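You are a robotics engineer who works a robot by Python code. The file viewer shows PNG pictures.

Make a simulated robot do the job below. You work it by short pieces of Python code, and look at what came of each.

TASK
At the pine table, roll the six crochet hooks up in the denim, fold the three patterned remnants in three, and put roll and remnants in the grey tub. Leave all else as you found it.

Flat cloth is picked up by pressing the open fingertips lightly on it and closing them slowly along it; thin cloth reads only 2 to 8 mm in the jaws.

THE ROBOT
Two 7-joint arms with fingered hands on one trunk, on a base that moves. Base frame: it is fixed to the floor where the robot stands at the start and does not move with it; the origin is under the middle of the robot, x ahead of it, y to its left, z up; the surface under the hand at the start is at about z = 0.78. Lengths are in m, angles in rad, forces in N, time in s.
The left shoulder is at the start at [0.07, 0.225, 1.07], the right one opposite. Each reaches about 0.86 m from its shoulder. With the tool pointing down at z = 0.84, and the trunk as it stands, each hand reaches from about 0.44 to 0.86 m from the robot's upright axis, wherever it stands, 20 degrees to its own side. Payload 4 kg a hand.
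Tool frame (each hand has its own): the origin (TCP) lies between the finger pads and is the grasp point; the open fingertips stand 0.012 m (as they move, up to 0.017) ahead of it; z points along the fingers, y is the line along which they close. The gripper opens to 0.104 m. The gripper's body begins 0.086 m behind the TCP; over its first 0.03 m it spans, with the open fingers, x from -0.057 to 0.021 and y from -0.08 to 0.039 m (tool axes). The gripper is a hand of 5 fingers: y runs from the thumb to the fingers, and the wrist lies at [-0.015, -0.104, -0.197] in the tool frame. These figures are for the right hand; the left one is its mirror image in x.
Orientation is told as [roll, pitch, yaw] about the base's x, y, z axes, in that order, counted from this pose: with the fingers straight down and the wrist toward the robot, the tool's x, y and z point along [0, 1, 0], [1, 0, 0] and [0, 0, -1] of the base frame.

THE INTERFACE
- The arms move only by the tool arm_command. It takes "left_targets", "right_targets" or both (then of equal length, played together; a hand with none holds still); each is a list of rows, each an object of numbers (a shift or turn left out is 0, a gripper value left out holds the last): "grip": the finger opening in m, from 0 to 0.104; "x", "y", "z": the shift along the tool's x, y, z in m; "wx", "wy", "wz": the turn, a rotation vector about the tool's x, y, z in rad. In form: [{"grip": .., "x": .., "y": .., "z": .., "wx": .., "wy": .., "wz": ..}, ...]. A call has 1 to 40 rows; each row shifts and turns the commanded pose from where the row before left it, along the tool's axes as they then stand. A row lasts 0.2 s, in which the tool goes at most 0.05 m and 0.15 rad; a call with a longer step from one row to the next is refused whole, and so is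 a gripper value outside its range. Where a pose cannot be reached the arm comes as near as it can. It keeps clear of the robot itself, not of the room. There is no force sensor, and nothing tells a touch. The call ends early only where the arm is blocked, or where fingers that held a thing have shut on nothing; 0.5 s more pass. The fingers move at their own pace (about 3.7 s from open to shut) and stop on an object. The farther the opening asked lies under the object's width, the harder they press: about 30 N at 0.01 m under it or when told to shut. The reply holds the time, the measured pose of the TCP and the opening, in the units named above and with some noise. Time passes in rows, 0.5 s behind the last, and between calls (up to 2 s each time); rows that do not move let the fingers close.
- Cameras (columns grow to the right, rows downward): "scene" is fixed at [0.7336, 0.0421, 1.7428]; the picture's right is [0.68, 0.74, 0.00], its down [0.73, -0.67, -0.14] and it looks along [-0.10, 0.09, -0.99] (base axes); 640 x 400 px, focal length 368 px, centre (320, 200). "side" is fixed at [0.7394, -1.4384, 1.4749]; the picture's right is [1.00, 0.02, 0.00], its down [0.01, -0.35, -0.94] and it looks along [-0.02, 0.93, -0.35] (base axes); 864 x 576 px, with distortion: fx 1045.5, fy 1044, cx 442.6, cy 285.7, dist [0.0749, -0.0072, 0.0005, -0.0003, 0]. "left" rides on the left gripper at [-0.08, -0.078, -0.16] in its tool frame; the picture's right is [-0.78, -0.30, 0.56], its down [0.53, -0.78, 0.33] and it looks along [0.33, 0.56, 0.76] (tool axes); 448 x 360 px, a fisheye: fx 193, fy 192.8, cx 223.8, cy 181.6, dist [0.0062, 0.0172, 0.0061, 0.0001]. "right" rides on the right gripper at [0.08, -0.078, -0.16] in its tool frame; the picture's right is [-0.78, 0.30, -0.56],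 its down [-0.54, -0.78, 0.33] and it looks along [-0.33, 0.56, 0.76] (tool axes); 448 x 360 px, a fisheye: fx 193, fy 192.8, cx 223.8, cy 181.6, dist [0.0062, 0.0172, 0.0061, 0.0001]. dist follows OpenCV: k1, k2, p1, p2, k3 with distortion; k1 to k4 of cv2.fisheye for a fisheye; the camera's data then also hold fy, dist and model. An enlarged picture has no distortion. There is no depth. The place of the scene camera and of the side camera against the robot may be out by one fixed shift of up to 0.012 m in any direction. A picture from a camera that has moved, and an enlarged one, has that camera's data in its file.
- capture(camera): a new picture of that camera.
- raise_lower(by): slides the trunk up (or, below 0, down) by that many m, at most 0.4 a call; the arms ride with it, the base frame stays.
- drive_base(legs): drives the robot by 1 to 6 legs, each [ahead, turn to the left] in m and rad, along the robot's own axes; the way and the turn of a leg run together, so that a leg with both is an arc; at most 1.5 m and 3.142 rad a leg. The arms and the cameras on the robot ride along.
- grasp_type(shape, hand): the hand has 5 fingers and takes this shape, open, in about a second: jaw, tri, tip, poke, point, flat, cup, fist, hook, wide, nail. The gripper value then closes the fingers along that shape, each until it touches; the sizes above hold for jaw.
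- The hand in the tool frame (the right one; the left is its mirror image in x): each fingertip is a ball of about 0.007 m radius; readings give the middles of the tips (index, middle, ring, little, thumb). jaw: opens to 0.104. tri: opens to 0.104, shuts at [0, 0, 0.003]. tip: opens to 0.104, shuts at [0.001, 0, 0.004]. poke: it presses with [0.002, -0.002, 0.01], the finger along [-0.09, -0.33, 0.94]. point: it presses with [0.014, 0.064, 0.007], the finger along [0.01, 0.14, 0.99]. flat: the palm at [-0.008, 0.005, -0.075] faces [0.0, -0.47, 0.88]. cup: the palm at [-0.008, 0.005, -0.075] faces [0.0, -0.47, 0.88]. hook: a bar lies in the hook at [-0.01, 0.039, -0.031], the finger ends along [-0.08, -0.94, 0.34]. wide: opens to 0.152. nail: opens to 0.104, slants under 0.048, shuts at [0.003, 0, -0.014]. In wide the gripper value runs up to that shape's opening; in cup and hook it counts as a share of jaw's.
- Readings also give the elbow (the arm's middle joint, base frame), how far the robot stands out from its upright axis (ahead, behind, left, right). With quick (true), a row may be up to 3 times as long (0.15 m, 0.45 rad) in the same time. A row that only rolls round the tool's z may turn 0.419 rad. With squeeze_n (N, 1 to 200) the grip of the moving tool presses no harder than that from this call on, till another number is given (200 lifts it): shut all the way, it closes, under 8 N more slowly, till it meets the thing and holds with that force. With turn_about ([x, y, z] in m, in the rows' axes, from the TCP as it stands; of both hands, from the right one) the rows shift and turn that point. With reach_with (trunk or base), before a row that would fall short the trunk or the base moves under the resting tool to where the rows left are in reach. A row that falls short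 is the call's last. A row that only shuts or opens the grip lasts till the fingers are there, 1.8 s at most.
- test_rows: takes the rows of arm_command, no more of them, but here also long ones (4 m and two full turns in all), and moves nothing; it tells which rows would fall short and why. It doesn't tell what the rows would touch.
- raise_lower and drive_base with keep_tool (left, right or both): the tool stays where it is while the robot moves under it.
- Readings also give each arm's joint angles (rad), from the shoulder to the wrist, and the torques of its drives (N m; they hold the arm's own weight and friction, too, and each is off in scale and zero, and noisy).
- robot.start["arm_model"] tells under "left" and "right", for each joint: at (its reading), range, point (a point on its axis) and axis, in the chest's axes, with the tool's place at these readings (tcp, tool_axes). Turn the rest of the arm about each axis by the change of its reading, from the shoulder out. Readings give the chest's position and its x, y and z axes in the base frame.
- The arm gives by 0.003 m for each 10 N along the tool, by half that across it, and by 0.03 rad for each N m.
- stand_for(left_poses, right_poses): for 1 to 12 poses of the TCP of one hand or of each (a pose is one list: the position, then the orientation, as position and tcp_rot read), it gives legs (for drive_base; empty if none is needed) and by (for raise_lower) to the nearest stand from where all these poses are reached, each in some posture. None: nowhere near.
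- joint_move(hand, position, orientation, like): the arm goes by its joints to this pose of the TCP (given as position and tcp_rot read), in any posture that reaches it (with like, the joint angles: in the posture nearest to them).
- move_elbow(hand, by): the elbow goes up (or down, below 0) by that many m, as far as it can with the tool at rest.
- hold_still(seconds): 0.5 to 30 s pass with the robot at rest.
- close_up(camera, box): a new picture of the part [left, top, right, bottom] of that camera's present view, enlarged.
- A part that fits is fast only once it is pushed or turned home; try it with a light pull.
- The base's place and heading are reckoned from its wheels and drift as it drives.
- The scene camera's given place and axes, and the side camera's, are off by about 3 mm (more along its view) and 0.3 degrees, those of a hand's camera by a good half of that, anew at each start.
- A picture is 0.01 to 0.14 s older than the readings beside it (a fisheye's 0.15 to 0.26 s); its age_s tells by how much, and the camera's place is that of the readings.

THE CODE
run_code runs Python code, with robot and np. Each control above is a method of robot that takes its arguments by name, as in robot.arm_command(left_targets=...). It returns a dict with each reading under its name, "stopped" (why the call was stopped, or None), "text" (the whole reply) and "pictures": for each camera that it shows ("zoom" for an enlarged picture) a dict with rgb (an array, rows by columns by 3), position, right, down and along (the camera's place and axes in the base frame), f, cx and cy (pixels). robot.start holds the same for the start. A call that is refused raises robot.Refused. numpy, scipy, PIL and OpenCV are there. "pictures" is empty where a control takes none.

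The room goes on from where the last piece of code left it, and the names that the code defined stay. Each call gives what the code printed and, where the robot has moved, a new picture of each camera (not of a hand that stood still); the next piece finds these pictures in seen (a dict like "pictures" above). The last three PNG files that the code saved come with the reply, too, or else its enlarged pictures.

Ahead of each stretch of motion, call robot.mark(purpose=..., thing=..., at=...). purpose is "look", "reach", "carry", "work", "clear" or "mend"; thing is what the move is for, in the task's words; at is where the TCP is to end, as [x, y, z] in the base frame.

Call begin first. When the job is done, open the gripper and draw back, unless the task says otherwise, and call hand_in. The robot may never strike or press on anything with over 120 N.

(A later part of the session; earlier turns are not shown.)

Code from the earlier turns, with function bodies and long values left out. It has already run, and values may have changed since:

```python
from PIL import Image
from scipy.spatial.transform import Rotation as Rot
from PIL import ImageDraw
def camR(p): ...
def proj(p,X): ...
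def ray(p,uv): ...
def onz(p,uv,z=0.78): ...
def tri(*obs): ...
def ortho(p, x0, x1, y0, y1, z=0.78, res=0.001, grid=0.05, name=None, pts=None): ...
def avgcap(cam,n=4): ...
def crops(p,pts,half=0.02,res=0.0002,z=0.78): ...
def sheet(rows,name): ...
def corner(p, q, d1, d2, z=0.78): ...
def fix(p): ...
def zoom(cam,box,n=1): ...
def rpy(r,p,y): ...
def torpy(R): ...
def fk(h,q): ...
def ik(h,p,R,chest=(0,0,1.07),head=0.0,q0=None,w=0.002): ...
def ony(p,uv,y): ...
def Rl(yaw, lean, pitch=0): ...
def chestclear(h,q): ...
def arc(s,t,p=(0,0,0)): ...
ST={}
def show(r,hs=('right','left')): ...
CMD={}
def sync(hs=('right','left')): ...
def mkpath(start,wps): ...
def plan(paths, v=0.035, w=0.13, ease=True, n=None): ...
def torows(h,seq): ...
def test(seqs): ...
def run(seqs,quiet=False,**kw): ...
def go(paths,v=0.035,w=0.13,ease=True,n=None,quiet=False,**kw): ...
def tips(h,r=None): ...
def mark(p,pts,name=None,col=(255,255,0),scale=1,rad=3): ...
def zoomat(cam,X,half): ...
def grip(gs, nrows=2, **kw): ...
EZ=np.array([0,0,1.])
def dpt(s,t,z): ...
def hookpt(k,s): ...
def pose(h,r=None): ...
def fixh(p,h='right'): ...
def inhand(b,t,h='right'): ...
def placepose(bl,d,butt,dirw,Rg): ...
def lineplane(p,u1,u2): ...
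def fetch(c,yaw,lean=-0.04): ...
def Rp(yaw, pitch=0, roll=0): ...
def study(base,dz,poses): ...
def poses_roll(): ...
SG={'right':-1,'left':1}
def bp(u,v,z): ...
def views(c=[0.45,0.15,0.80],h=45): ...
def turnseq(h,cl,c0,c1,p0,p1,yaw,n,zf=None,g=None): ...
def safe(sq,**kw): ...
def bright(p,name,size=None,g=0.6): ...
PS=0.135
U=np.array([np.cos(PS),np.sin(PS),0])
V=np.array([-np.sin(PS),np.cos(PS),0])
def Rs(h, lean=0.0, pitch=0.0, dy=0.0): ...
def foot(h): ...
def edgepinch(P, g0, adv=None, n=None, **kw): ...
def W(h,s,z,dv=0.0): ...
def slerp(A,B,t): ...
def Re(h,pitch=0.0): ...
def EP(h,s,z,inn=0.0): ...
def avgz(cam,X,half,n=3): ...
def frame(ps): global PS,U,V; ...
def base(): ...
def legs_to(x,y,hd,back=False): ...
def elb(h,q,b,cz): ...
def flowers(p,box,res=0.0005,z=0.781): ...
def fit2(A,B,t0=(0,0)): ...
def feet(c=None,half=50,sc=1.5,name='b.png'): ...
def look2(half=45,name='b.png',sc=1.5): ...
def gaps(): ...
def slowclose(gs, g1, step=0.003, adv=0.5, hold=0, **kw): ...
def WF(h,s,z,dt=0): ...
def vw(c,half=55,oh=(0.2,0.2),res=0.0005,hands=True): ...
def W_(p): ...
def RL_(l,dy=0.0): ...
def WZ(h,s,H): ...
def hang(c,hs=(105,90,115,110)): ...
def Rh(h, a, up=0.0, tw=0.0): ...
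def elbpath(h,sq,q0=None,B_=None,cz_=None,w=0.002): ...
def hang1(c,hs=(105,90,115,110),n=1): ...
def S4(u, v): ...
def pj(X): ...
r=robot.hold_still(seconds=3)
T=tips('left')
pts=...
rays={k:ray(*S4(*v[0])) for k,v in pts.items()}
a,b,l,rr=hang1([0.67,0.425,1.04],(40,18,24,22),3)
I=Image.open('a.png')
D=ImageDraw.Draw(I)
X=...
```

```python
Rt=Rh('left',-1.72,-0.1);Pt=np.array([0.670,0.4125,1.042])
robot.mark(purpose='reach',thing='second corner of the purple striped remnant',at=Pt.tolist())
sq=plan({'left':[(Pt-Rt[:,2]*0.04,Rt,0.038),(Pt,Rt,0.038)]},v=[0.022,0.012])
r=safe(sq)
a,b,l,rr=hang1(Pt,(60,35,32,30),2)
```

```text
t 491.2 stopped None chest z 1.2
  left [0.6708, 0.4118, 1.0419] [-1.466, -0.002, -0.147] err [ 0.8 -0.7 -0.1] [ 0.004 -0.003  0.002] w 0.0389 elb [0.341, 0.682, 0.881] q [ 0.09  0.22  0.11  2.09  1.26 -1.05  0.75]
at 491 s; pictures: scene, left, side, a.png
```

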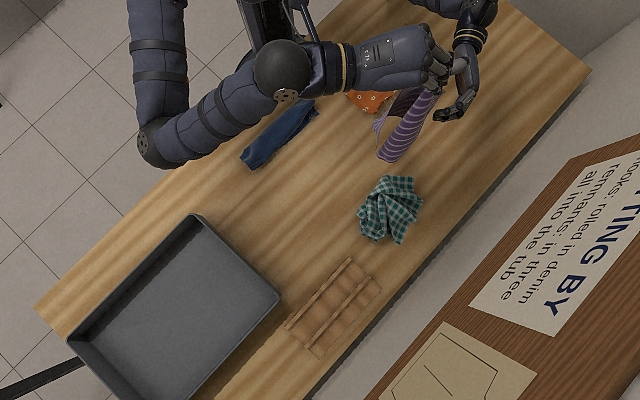

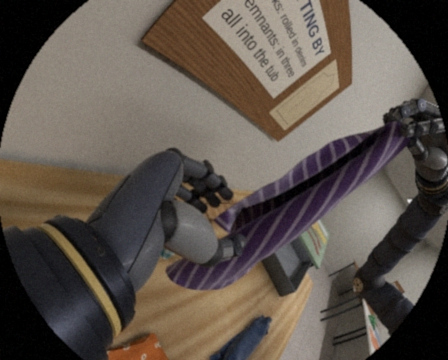

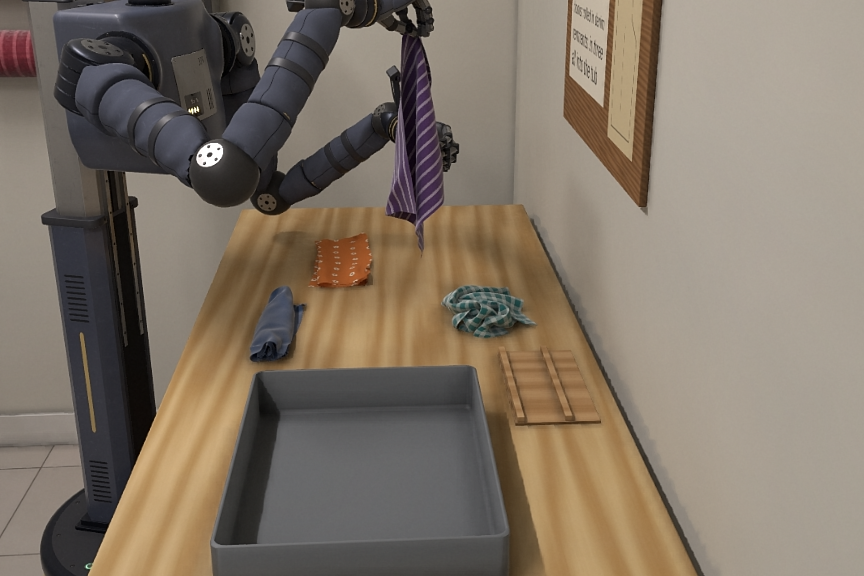

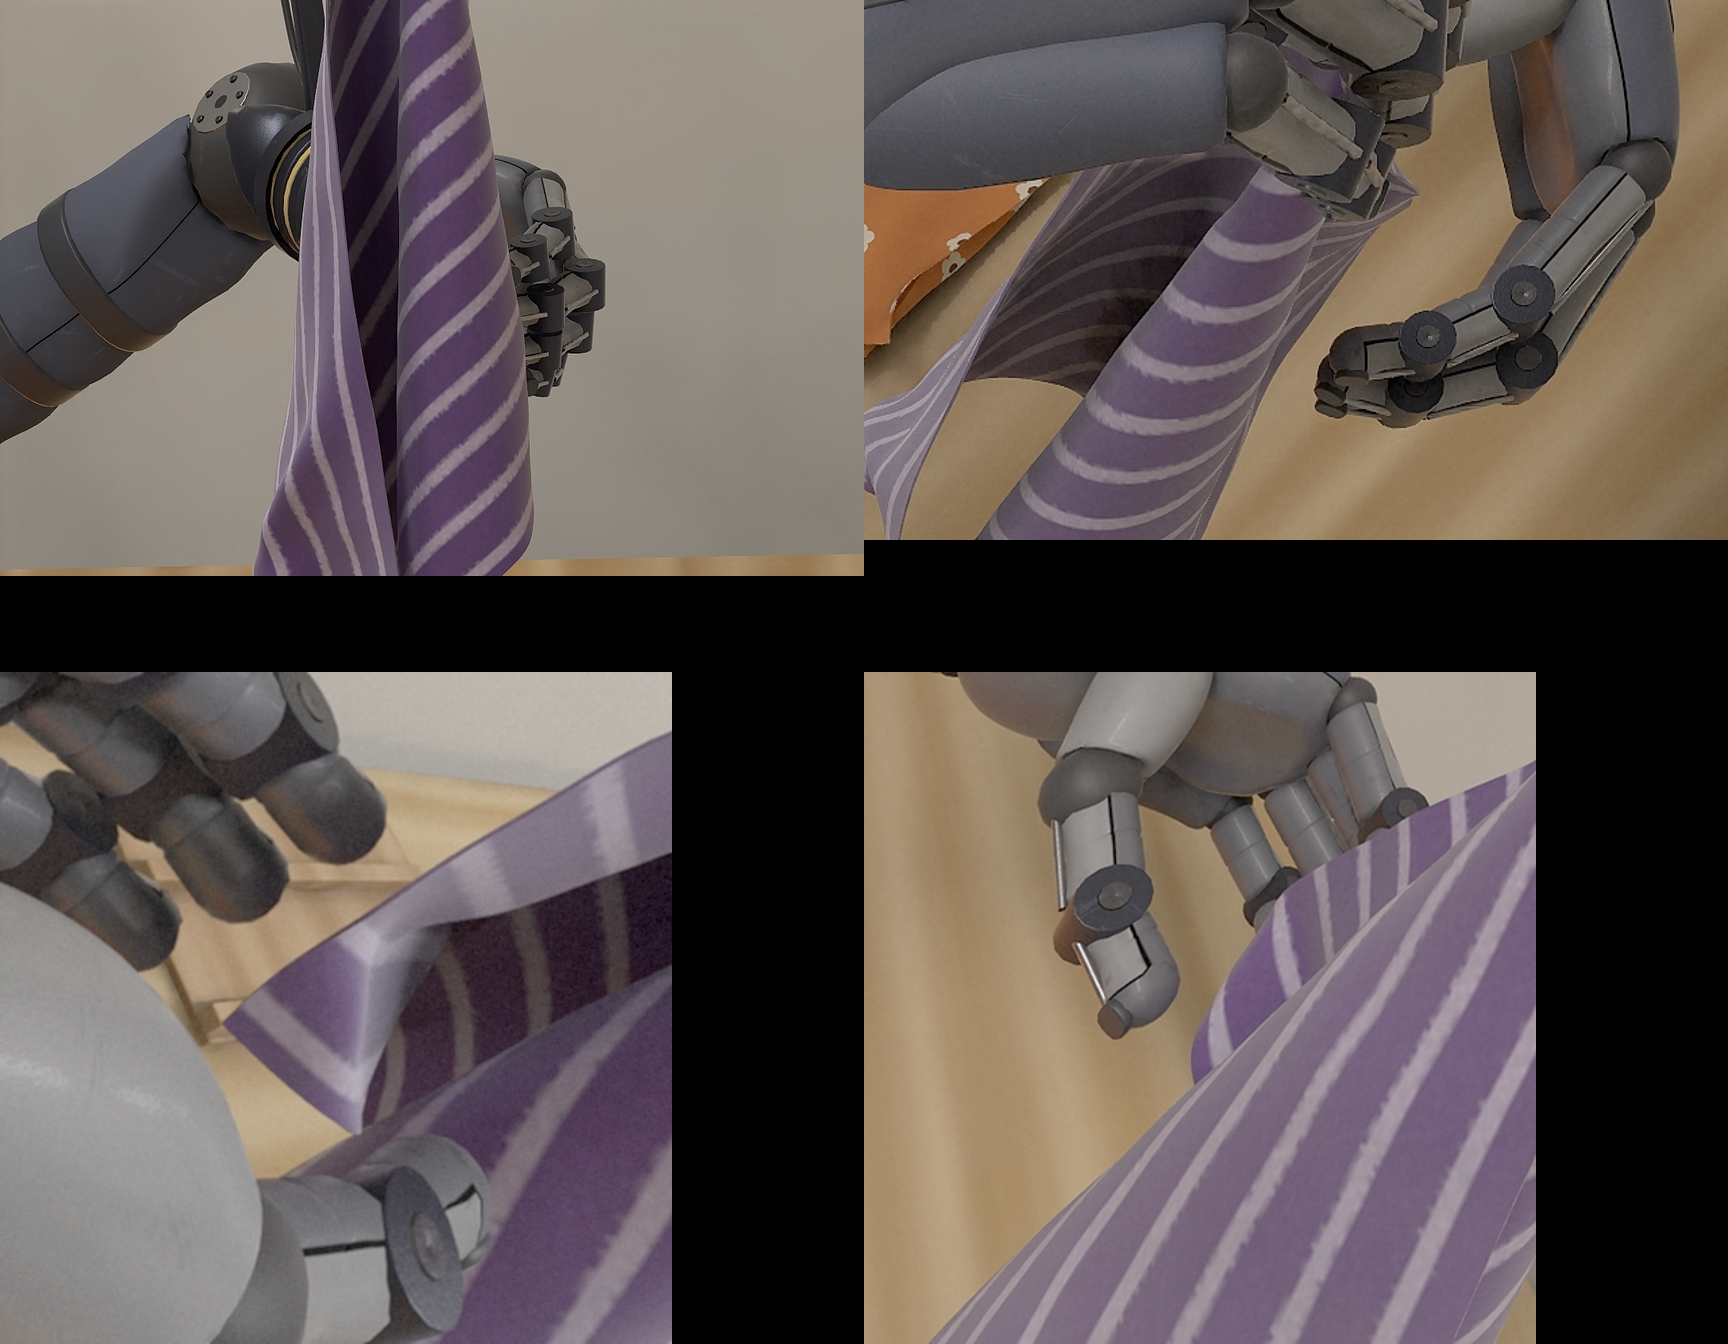

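```python
def tri_r(*rs):
    A=np.zeros((3,3));bb=np.zeros(3)
    for o,d in rs:
        M=np.eye(3)-np.outer(d,d);A+=M;bb+=M@o
    X=np.linalg.solve(A,bb);return X,[round(float(np.linalg.norm(np.cross(X-o,d))),4) for o,d in rs]
pl,Rl=pose('left')
for k,u in (('tip',(223,1023)),('curl',(362,1134)),('kink',(358,920))):
    X,e=tri_r(rays[k],ray(*S4(*u)));print(k,X.round(4),e,'tool',((X-pl)@Rl).round(4))
print(ST['r']['left_fingertips'])
```

```text
tip [0.6728 0.425  1.0321] [0.0013, 0.0013] tool [ 0.0111  0.     -0.0123]
curl [0.6584 0.4002 1.0283] [0.0012, 0.0012] tool [ 0.0121 -0.0106  0.0147]
kink [0.6727 0.4258 1.056 ] [0.0007, 0.0007] tool [-0.0125 -0.0001 -0.0156]
[[-0.0062, 0.0261, 0.004], [0.0112, 0.0267, 0.0038], [0.0273, 0.027, 0.0004], [0.0424, 0.0291, -0.0132], [0.0001, -0.0261, 0.0031]]
at 491 s; pictures: none, as the robot has not moved
```

```python
robot.mark(purpose='reach',thing='second corner of the purple striped remnant (pinch)',at=Pt.tolist())
r=grip({'left':0.0},3,squeeze_n=25);gaps()
a,b,l,rr=hang1(Pt,(60,35,32,30),2)
```

```text
t 493.8 left w 0.0 err [ 1.2 -0.2 -0.1] stopped None tips [[-0.0069, 0.0017, 0.0039], [0.0134, -0.0001, 0.0031], [0.0281, 0.0002, 0.0007], [0.0431, 0.0023, -0.012], [-0.0003, -0.0047, 0.0041]]
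right i-t 0.0114 m-t 0.0101 w 0.0
left i-t 0.0092 m-t 0.0145 w 0.0
at 499 s; pictures: scene, left, side, a.png
```

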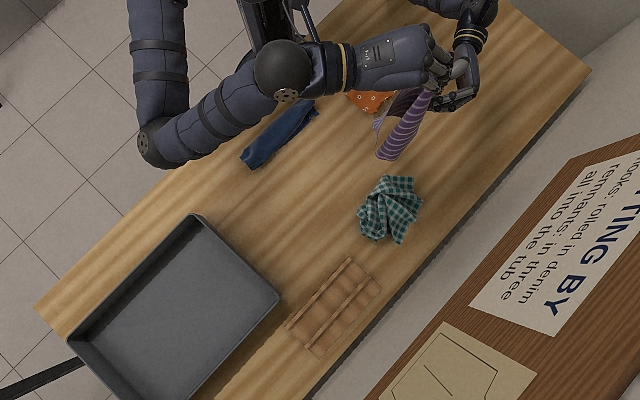

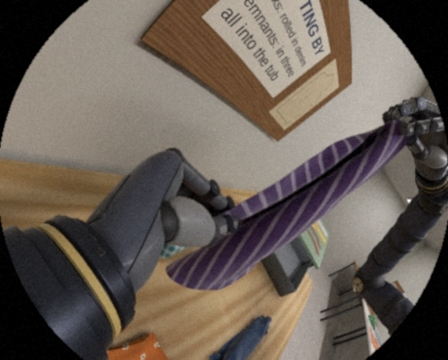

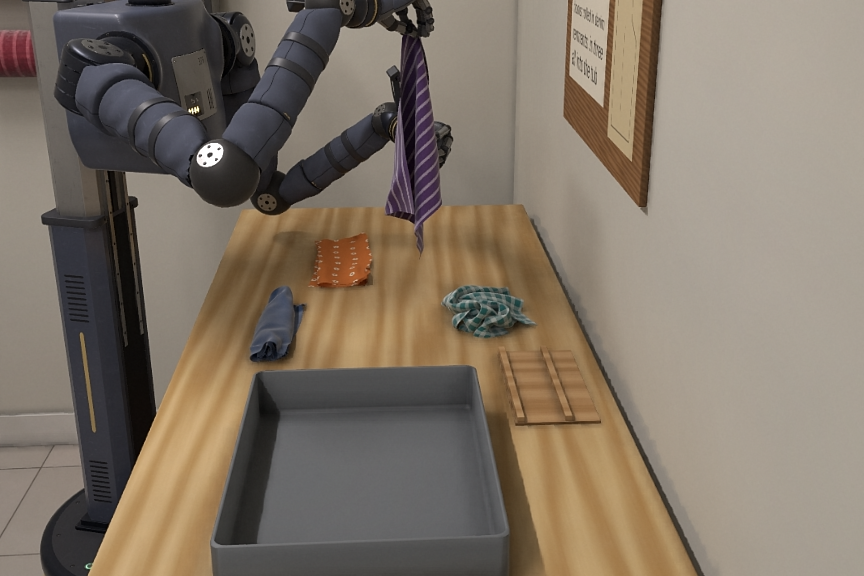

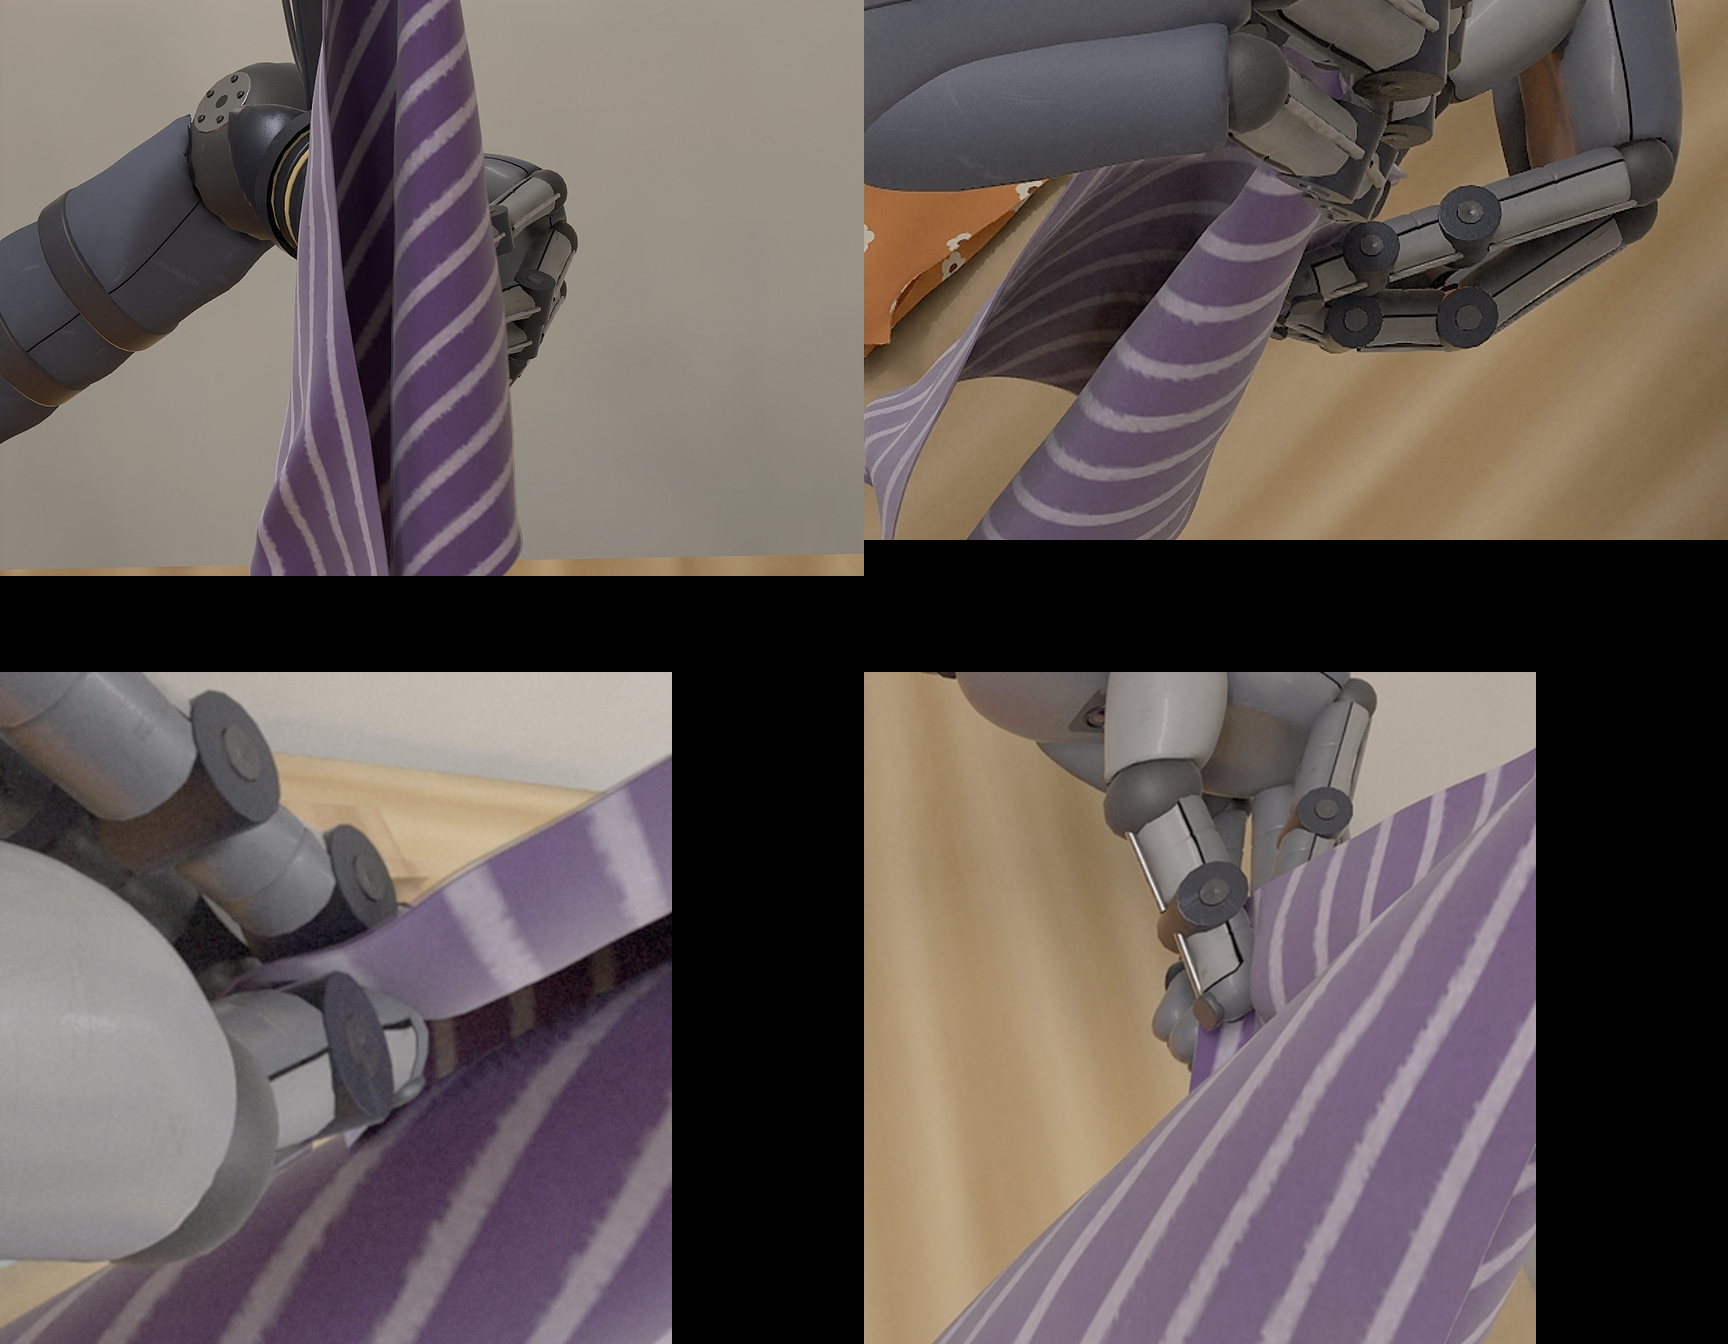

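```python
frame(0.07);N0=np.array([0.56,0.235,0.0]);TT={'left':0.109,'right':-0.109}
def Rdiag(th):
    # right hand turned by th about the corner's diagonal, from the plain pose
    d=(V-EZ)/np.sqrt(2);R_=Rp(PS,0)
    c=[Rot.from_rotvec(s*th*d).as_matrix()@R_ for s in (1,-1)]
    return max(c,key=lambda M:M[:,2]@U)
print(Rdiag(1.83).round(2),Rot.from_matrix(Rdiag(1.83).T@CMD['right'][1]).magnitude())
pr,Rr=CMD['right'];pl,Rl=CMD['left']
PR=WZ('right',0.03,0.365);PL=WZ('left',0.03,0.365)
def spread(pr,pl,PR,PL,K=6,dist=None,bump=0.0):
    m0=(pr+pl)/2;m1=(PR+PL)/2;d0=pl-pr;d1=PL-PR;n0=np.linalg.norm(d0);n1=np.linalg.norm(d1)
    ax=np.cross(d0,d1);ang=np.arctan2(np.linalg.norm(ax),d0@d1);ax/=np.linalg.norm(ax);out=[]
    for k in range(1,K+1):
        u=k/K;d=Rot.from_rotvec(ax*ang*u).apply(d0)/n0*(n0+(n1-n0)*u-0.008*np.sin(np.pi*u));m=m0+(m1-m0)*u+EZ*bump*np.sin(np.pi*u)
        out.append((u,m-d/2,m+d/2))
    return out
RR1=Rdiag(1.83);RL1=Rp(PS-0.05,-0.25)
SP=spread(pr,pl,PR,PL,bump=0.02)
sq=plan({'right':[(p,slerp(Rr,RR1,u),0.0) for u,p,q in SP],'left':[(q,slerp(Rl,RL1,u),0.0) for u,p,q in SP]},v=0.025,w=0.11)
print(len(sq['left']),test(sq))
for h in sq:
    E,q=elbpath(h,sq[h]);print(h,E[-1].round(3),E[:,2].min().round(3),q.round(2))
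def clearance(sq):
    out=[]
    for (p,Ra,_),(q,Rb,_) in zip(sq['right'],sq['left']):
        A=[p+Ra@np.array(c) for c in ([0.08,-0.078,-0.16],[-0.015,-0.104,-0.197],[0,-0.03,-0.09],[0,0,0],[0,0.03,-0.05])]
        Bq=[q+Rb@np.array(c) for c in ([-0.08,-0.078,-0.16],[0.015,-0.104,-0.197],[0,-0.03,-0.09],[0,0,0],[0,0.03,-0.05])]
        out.append(min(np.linalg.norm(x-y) for x in A for y in Bq))
    return np.round(out,3)
print(clearance(sq))
```

```text
[[-0.71 -0.3   0.64]
 [ 0.32  0.66  0.67]
 [-0.63  0.68 -0.37]] 0.7770157312015211
15 every row is in reach
left fingertips at the last pose, as now bent (base frame): [[0.587, 0.34, 1.147], [0.584, 0.358, 1.147], [0.583, 0.373, 1.149], [0.581, 0.388, 1.162], [0.579, 0.346, 1.146]]
right fingertips at the last pose, as now bent (base frame): [[0.596, 0.131, 1.144], [0.61, 0.129, 1.159], [0.618, 0.119, 1.166], [0.62, 0.106, 1.18], [0.602, 0.126, 1.151]]
right [ 0.268 -0.045  0.975  0.     0.   ] 0.975 [ 0.49  0.64  0.04  1.81  2.22 -1.31 -1.57]
left [0.58  0.63  1.331 0.    0.   ] 0.883 [ 1.99  0.31 -1.5   2.21  1.22 -1.96  2.02]
[0.222 0.22  0.219 0.217 0.215 0.214 0.213 0.213 0.213 0.213 0.214 0.212 0.206 0.201 0.198]
at 501 s; pictures: scene, side
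```

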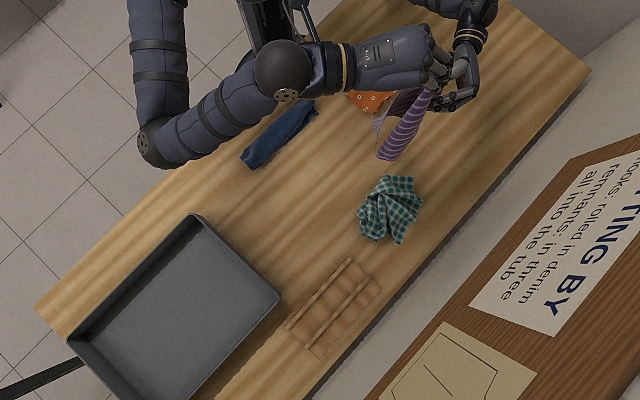

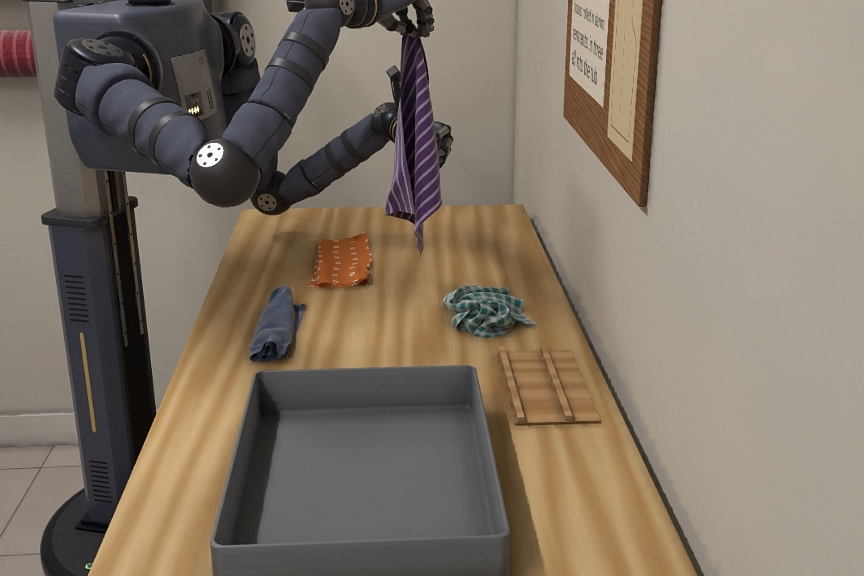

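```python
def RdiagL(th,pitch=0.0):
    d=(-V-EZ)/np.sqrt(2);R_=Rp(PS,0)
    c=[Rot.from_rotvec(s*th*d).as_matrix()@R_ for s in (1,-1)]
    return Rot.from_rotvec(V*pitch).as_matrix()@max(c,key=lambda M:M[:,2]@U)
RL1=RdiagL(0.6)
sq=plan({'right':[(p,slerp(Rr,RR1,u),0.0) for u,p,q in SP],'left':[(q,slerp(Rl,RL1,u),0.0) for u,p,q in SP]},v=0.022,w=0.10)
for h in sq:
    E,q=elbpath(h,sq[h]);print(h,E[-1].round(3),E[:,2].min().round(3),q.round(2))
print(clearance(sq).min())
robot.mark(purpose='work',thing='purple striped remnant (spread it by two corners)',at=PR.tolist())
r=safe(sq);gaps()
```

```text
right [ 0.267 -0.045  0.976  0.     0.   ] 0.976 [ 0.49  0.64  0.03  1.81  2.22 -1.3  -1.57]
left [0.364 0.61  1.519 0.    0.   ] 0.883 [ 2.92  0.08 -2.29  2.4   1.17 -0.86  2.24]
0.213
t 506.3 stopped None chest z 1.1994
  right [0.5975, 0.1275, 1.1495] [-1.044, -0.752, 2.002] err [-0.1 -0.9 -0.5] [ 0.002 -0.005 -0.003] w 0.0 elb [0.262, -0.048, 0.98] q [ 0.48  0.67  0.02  1.79  2.26 -1.29 -1.6 ]
  left [0.5832, 0.3453, 1.15] [0.099, -0.412, -0.379] err [ 0.9 -0.5  0. ] [ 0.003 -0.002  0.003] w 0.0 elb [0.603, 0.65, 1.235] q [ 1.67  0.37 -1.28  2.38  0.79 -2.01  1.53]
right i-t 0.0121 m-t 0.0111 w 0.0
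left i-t 0.0103 m-t 0.0111 w 0.0
at 507 s; pictures: scene, right, left, side
```

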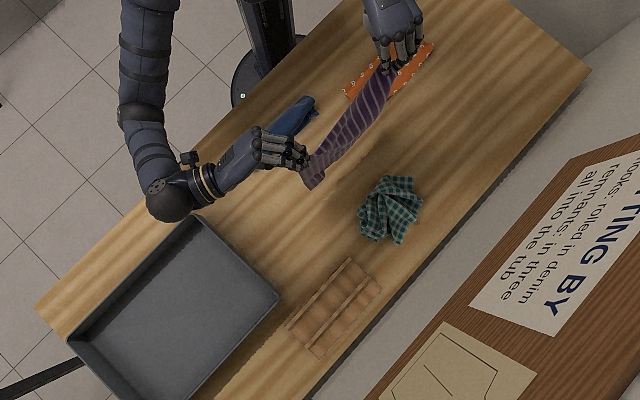

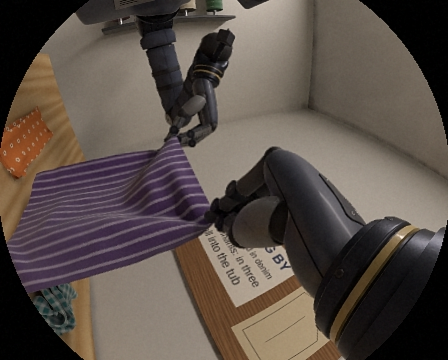

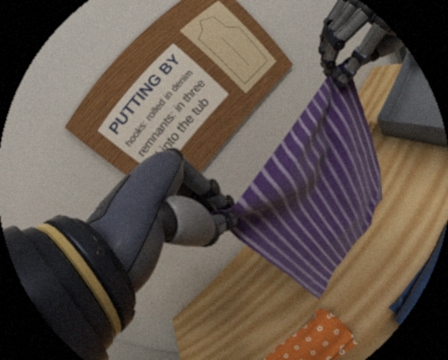

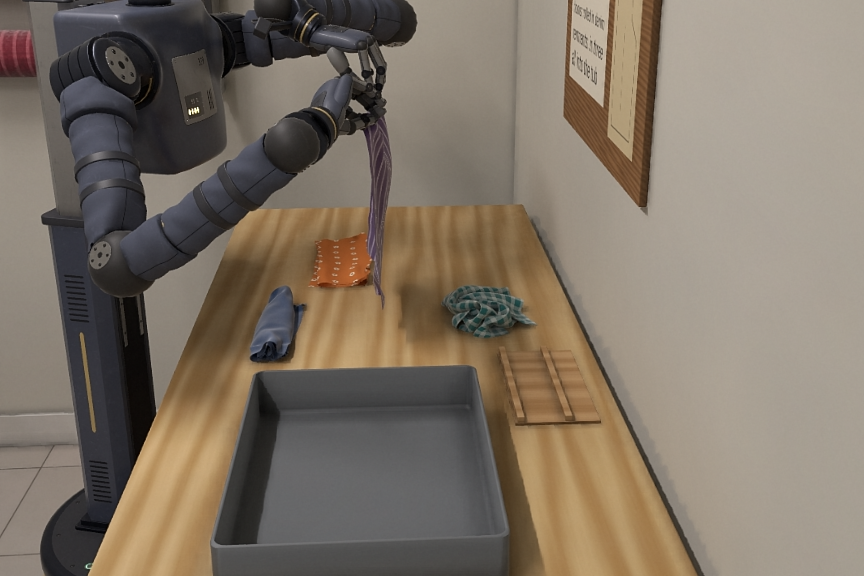

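```python
a,b,l,rr=hang1([0.595,0.23,0.97],(130,70,110,130),2)
```

```text
at 507 s; pictures: a.png
```

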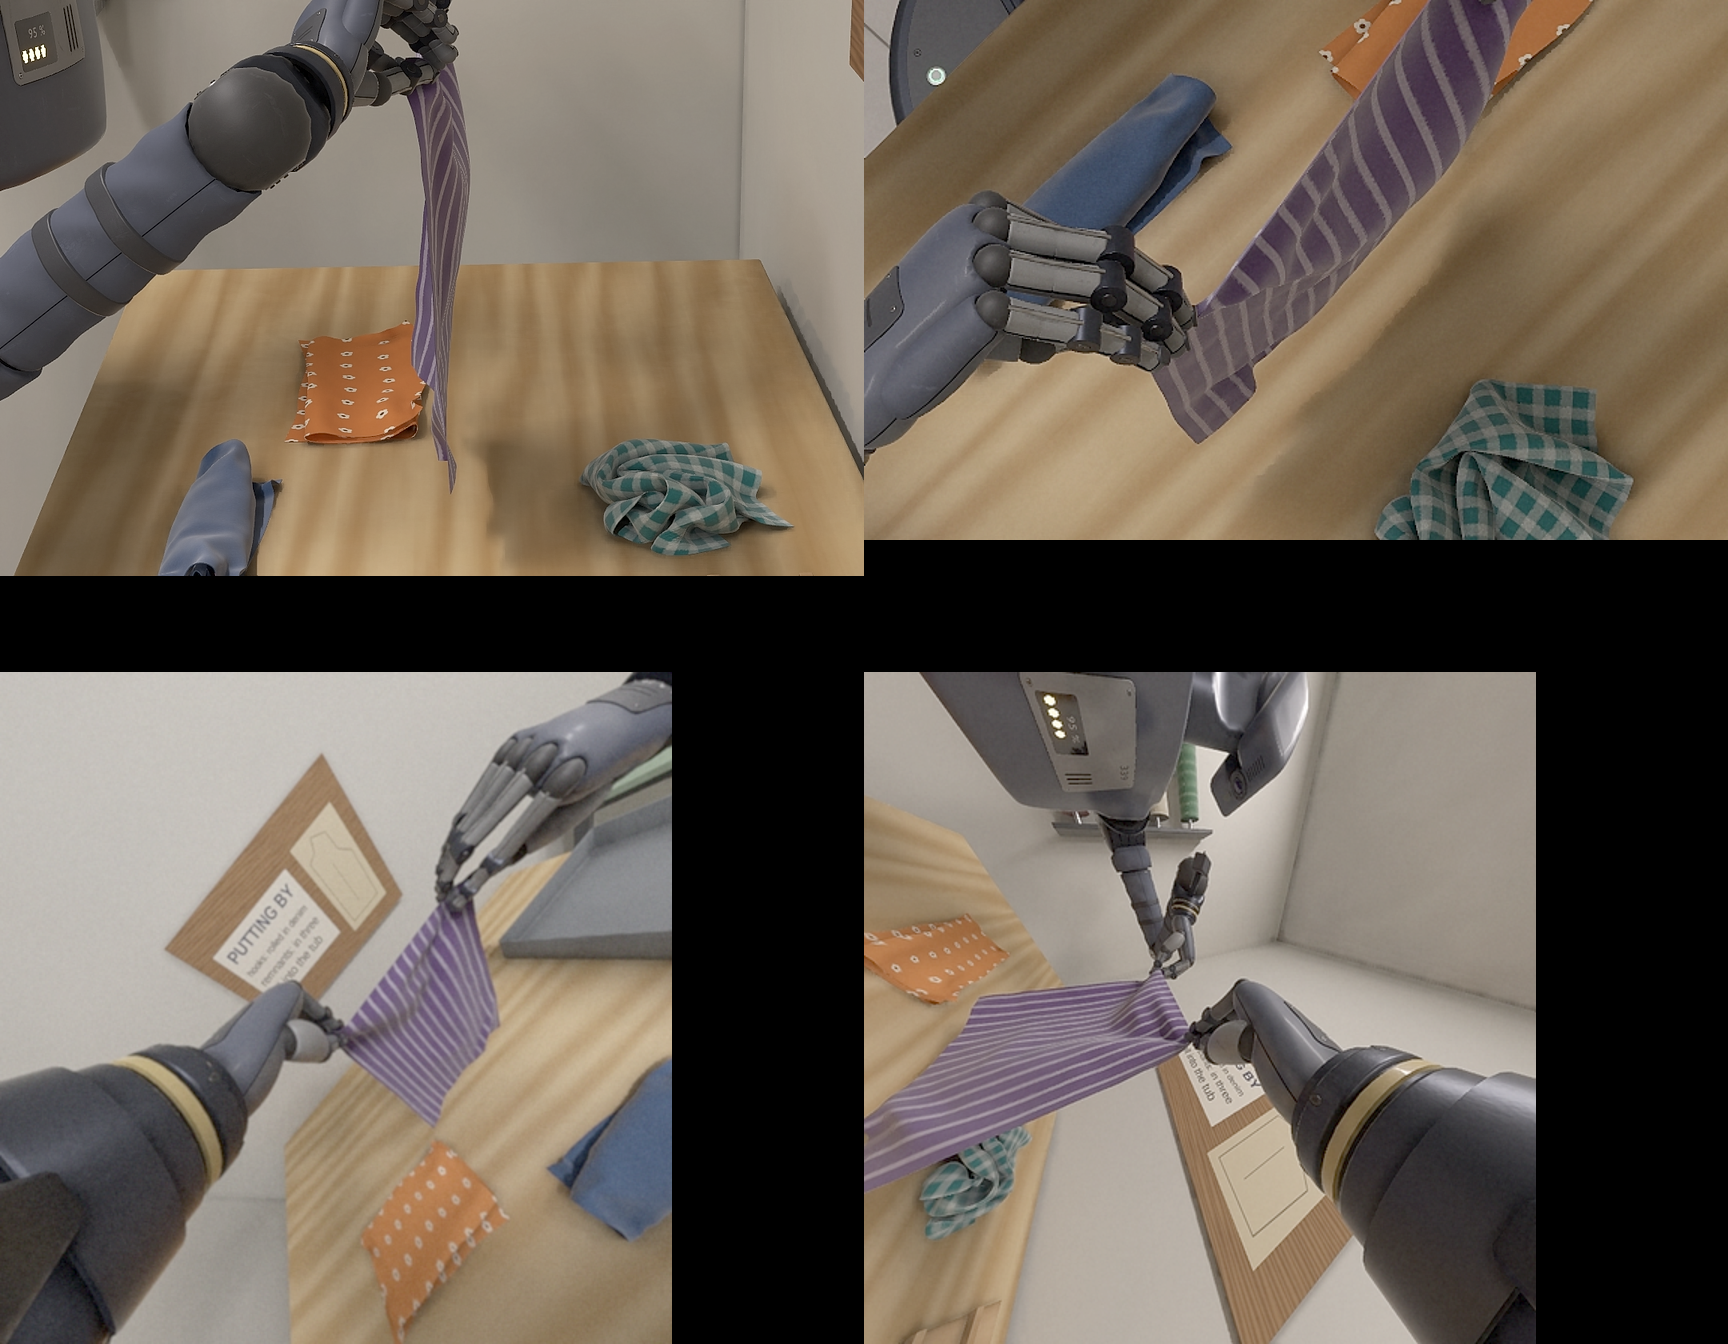

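```python
BR=tri(S4(452,492),S4(1198,443),S4(500,1026));BL=tri(S4(413,365),S4(441,1127),S4(978,997));print(BR,BL)
for X in (BR[0],BL[0]): print('s',((X-N0)@U).round(3),'t',((X-N0)@V).round(3),'below',1.15-X[2])
def Rside(pitch=-0.65,yaw=1.35): return Rp(PS+yaw,pitch)
def zpath(s0,L,w):
    # L pinch to bottom edge; returns [(s,H)] for the lay
    k=w/0.103
    return [(s0+0.093*k,L-0.122*k),(s0+0.043*k,L-0.165*k),(s0-0.011,0.097*k),(s0+0.026*k,0.073*k),(s0+0.059*k,0.045*k),(s0+0.082*k,0.023)]
print(np.round(zpath(0,0.305,0.10),3))
```

```text
(array([0.6118, 0.1302, 0.8421]), [0.0021, 0.0009, 0.0012]) (array([0.5592, 0.3695, 0.8565]), [0.0056, 0.004, 0.0021])
s 0.044 t -0.108 below 0.30786578295784106
s 0.009 t 0.134 below 0.2935178530899948
[[ 0.09   0.187]
 [ 0.042  0.145]
 [-0.011  0.094]
 [ 0.025  0.071]
 [ 0.057  0.044]
 [ 0.08   0.023]]
at 507 s; pictures: none, as the robot has not moved
```

```python
TUB=np.array([[0.458,-0.117,0.85],[0.753,-0.092,0.85],[0.785,-0.499,0.85],[0.490,-0.524,0.85]])
def segd(p,q,a_,b_):
    P=p+(q-p)*np.linspace(0,1,12)[:,None];d=b_-a_;t=np.clip((P-a_)@d/(d@d),0,1);return np.linalg.norm(P-(a_+t[:,None]*d),axis=1).min()
def roomcheck(sq,B_=None,cz_=None,q0=None):
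    for h in sq:
        E,q=elbpath(h,sq[h],B_=B_,cz_=cz_,q0=None if q0 is None else q0[h]);o=[]
        for (p,R_,_),e in zip(sq[h],E):
            wr=p+R_@[0.015*SG[h],-0.104,-0.197];cam=p+R_@[-0.08*SG[h],-0.078,-0.16];pm=p+R_@[0.015*SG[h],-0.02,-0.1]
            d=[min(segd(x,y,TUB[i],TUB[(i+1)%4]) for i in range(4)) for x,y in((wr,e[:3]),(wr,pm),(cam,wr))]
            o.append(d+[e[2],wr[2],cam[2],e[3]])
        o=np.array(o);print(h,'rim dist forearm/hand/cam',o[:,:3].min(0).round(3),'min z elbow/wrist/cam',o[:,3:6].min(0).round(3),'ikerr',o[:,6].max().round(3),'q end',q.round(2),'elb',E[-1,:3].round(2))
DH={'left':-0.005,'right':0.005};L=0.303;w=0.099;s0=0.01
RRs=[slerp(RR1,Rp(PS+1.1,-0.6,-0.35),0.3),slerp(RR1,Rp(PS+1.1,-0.6,-0.35),0.55),Rp(PS+1.1,-0.6,-0.35),Rp(PS+1.12,-0.55,-0.3),Rp(PS+1.15,-0.48,-0.25),Rp(PS+1.22,-0.45,-0.15),Rp(PS+1.3,-0.42,-0.05),Rp(PS+1.35,-0.4,0.05)]
RLs=[RdiagL(0.55),RdiagL(0.45),RdiagL(0.25),RdiagL(0.15),Rp(PS-0.1,0.05),Rp(PS-0.08,0.2),Rp(PS-0.05,0.4),Rp(PS-0.05,0.55)]
pts=[(s0-0.018,L+0.002),(s0+0.025,L-0.04)]+zpath(s0,L,w)
def zwps(idx): return {h:[(WZ(h,pts[i][0],pts[i][1]+DH[h]*(1 if i<5 else (7-i)/3)),RS[i],0.0) for i in idx] for h,RS in(('right',RRs),('left',RLs))}
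sq=plan(zwps(range(8)),v=0.02,w=0.1);print(len(sq['left']),test(sq));roomcheck(sq);print(clearance(sq).min())
```

```text
26 every row is in reach
left fingertips at the last pose, as now bent (base frame): [[0.643, 0.343, 0.802], [0.64, 0.362, 0.807], [0.641, 0.378, 0.807], [0.649, 0.393, 0.817], [0.639, 0.35, 0.807]]
right fingertips at the last pose, as now bent (base frame): [[0.652, 0.133, 0.805], [0.672, 0.136, 0.804], [0.685, 0.128, 0.805], [0.699, 0.122, 0.817], [0.663, 0.131, 0.806]]
right rim dist forearm/hand/cam [0.114 0.114 0.114] min z elbow/wrist/cam [0.967 0.948 0.928] ikerr 0.0 q end [ 0.72  0.47 -0.58  0.97  1.75 -1.52 -1.57] elb [ 0.35 -0.    0.99]
left rim dist forearm/hand/cam [0.498 0.466 0.393] min z elbow/wrist/cam [1.19  1.03  0.985] ikerr 0.003 q end [ 1.57  0.31 -2.11  1.55  1.47 -1.03  1.54] elb [0.61 0.63 1.19]
0.176
at 507 s; pictures: scene, side
```

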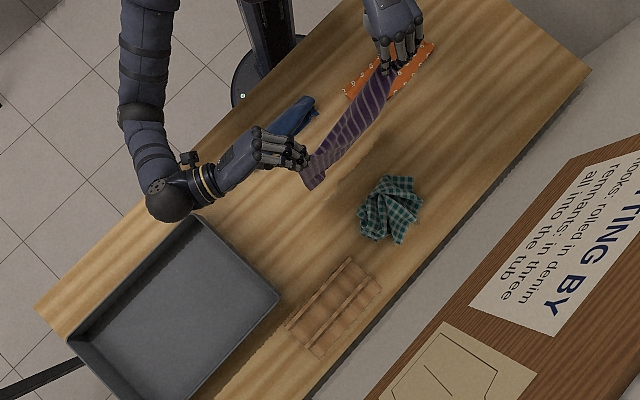

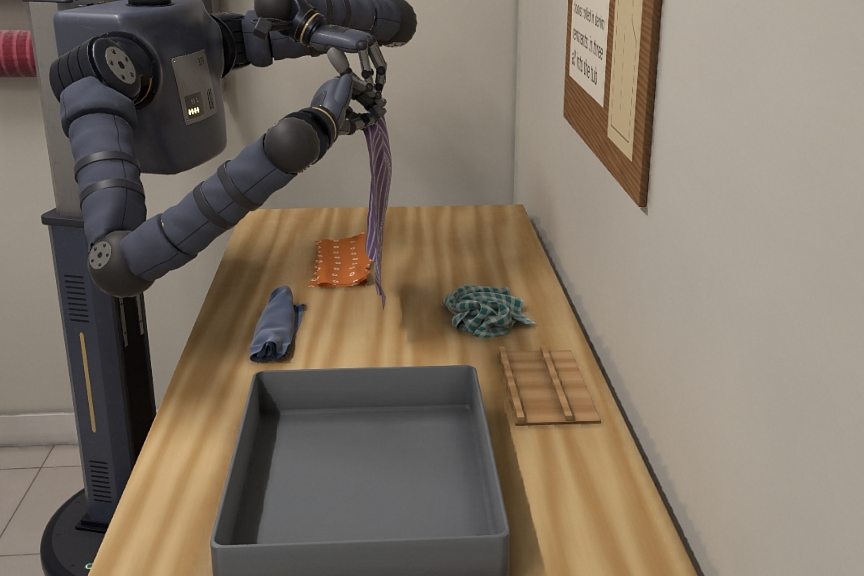

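```python
pts[1]=(s0+0.04,L-0.032)
robot.mark(purpose='work',thing='purple striped remnant (lay the first third)',at=WZ('right',*pts[2]).tolist())
sq=plan(zwps(range(3)),v=0.017,w=0.1);r=safe(sq);gaps()
a,b,l,rr=hang1([0.62,0.235,0.83],(90,55,80,110),2)
```

```text
t 510.7 stopped None chest z 1.1983
  right [0.6675, 0.1326, 0.9752] [-0.347, -0.604, 1.173] err [ 0.7 -0.6 -0.5] [0.005 0.001 0.005] w 0.0 elb [0.249, -0.051, 0.978] q [ 0.44  0.72 -0.3   1.74  1.75 -0.97 -1.18]
  left [0.6531, 0.3507, 0.9653] [0.021, -0.178, -0.108] err [ 1.6  0.  -0.4] [ 0.005 -0.003  0.002] w 0.0 elb [0.603, 0.663, 1.225] q [ 1.68  0.41 -1.87  2.12  0.73 -1.58  1.92]
right i-t 0.0116 m-t 0.0111 w 0.0
left i-t 0.0104 m-t 0.0111 w 0.0
at 512 s; pictures: scene, right, left, side, a.png
```

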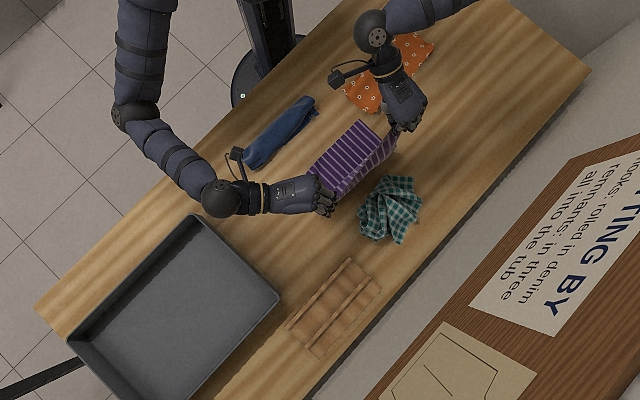

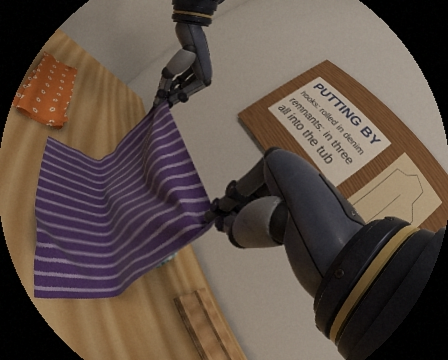

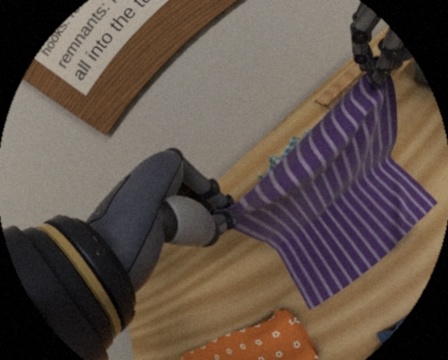

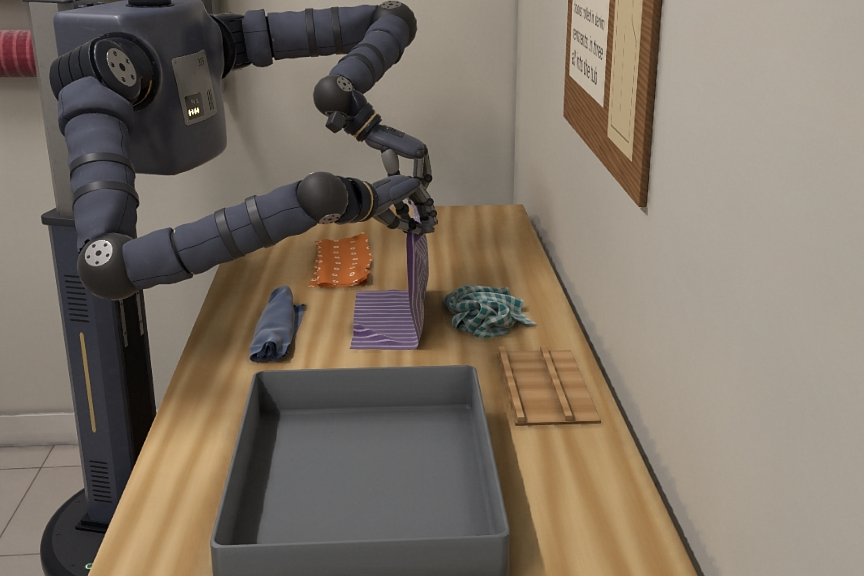

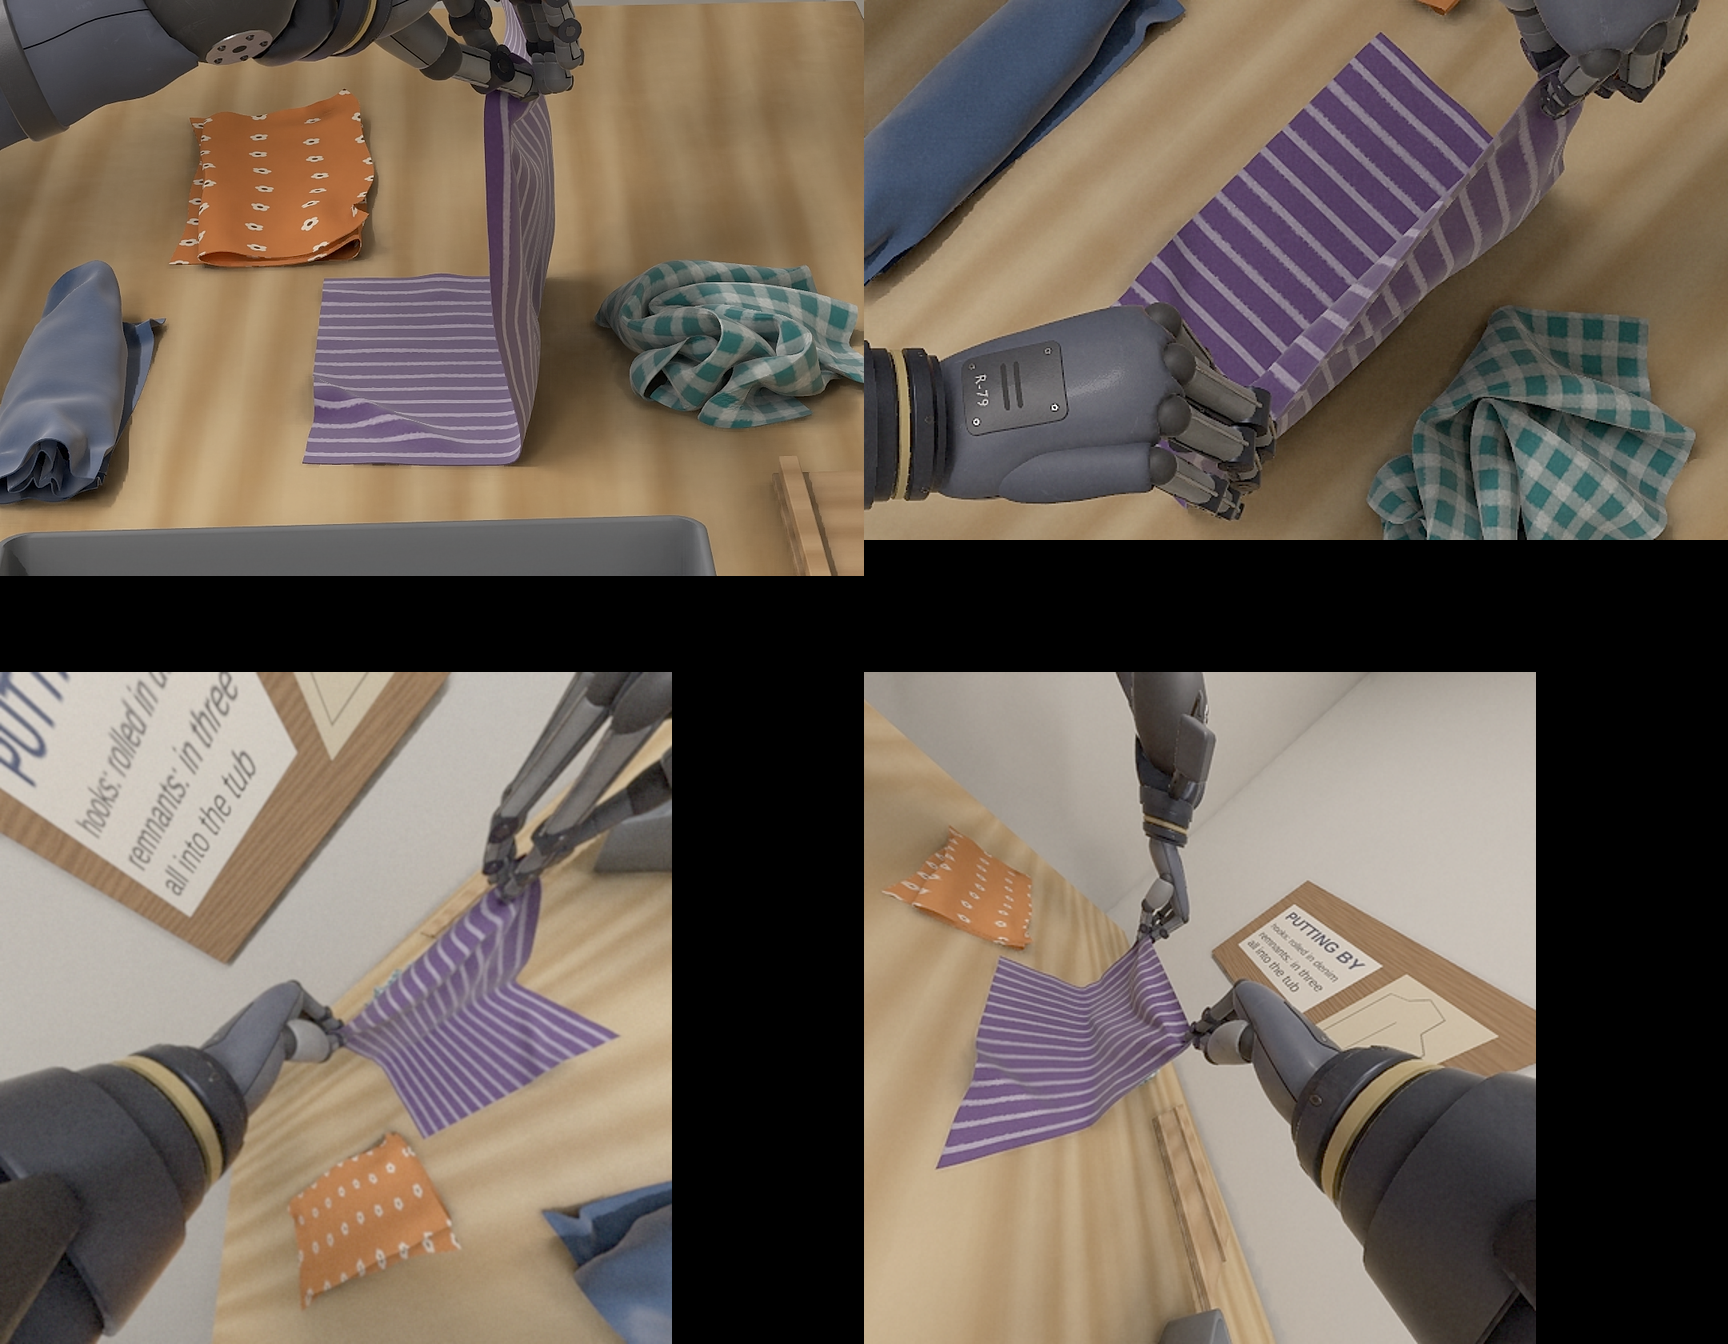

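```python
def st(X): return np.array([(X-N0)@U,(X-N0)@V,X[2]]).round(4)
BR=tri(S4(303,463),S4(620,1036),S4(936,1168));BL=tri(S4(323,279),S4(1380,32),S4(425,1138),S4(1000,956));print(BR,BL);print(st(BR[0]),st(BL[0]))
FR=tri(S4(520,457),S4(517,984),S4(1092,1124));print('bend R',FR[1],st(FR[0]))
FL=tri(S4(1085,987),S4(385,1075));print('bend L',FL[1],st(FL[0]))
print(st(onz(*S4(523,455),0.79)),st(onz(*S4(545,300),0.8)))
```

```text
(array([0.5576, 0.1088, 0.7804]), [0.0024, 0.0008, 0.0026]) (array([0.5441, 0.3667, 0.7818]), [0.0006, 0.0006, 0.0011, 0.0017])
[-0.0112 -0.1258  0.7804] [-0.0066  0.1325  0.7818]
bend R [0.0015, 0.0045, 0.0033] [ 0.0989 -0.1341  0.7856]
bend L [0.0079, 0.0079] [0.1046 0.129  0.7907]
[ 0.1016 -0.1398  0.79  ] [0.1193 0.0471 0.8   ]
at 512 s; pictures: none, as the robot has not moved
```

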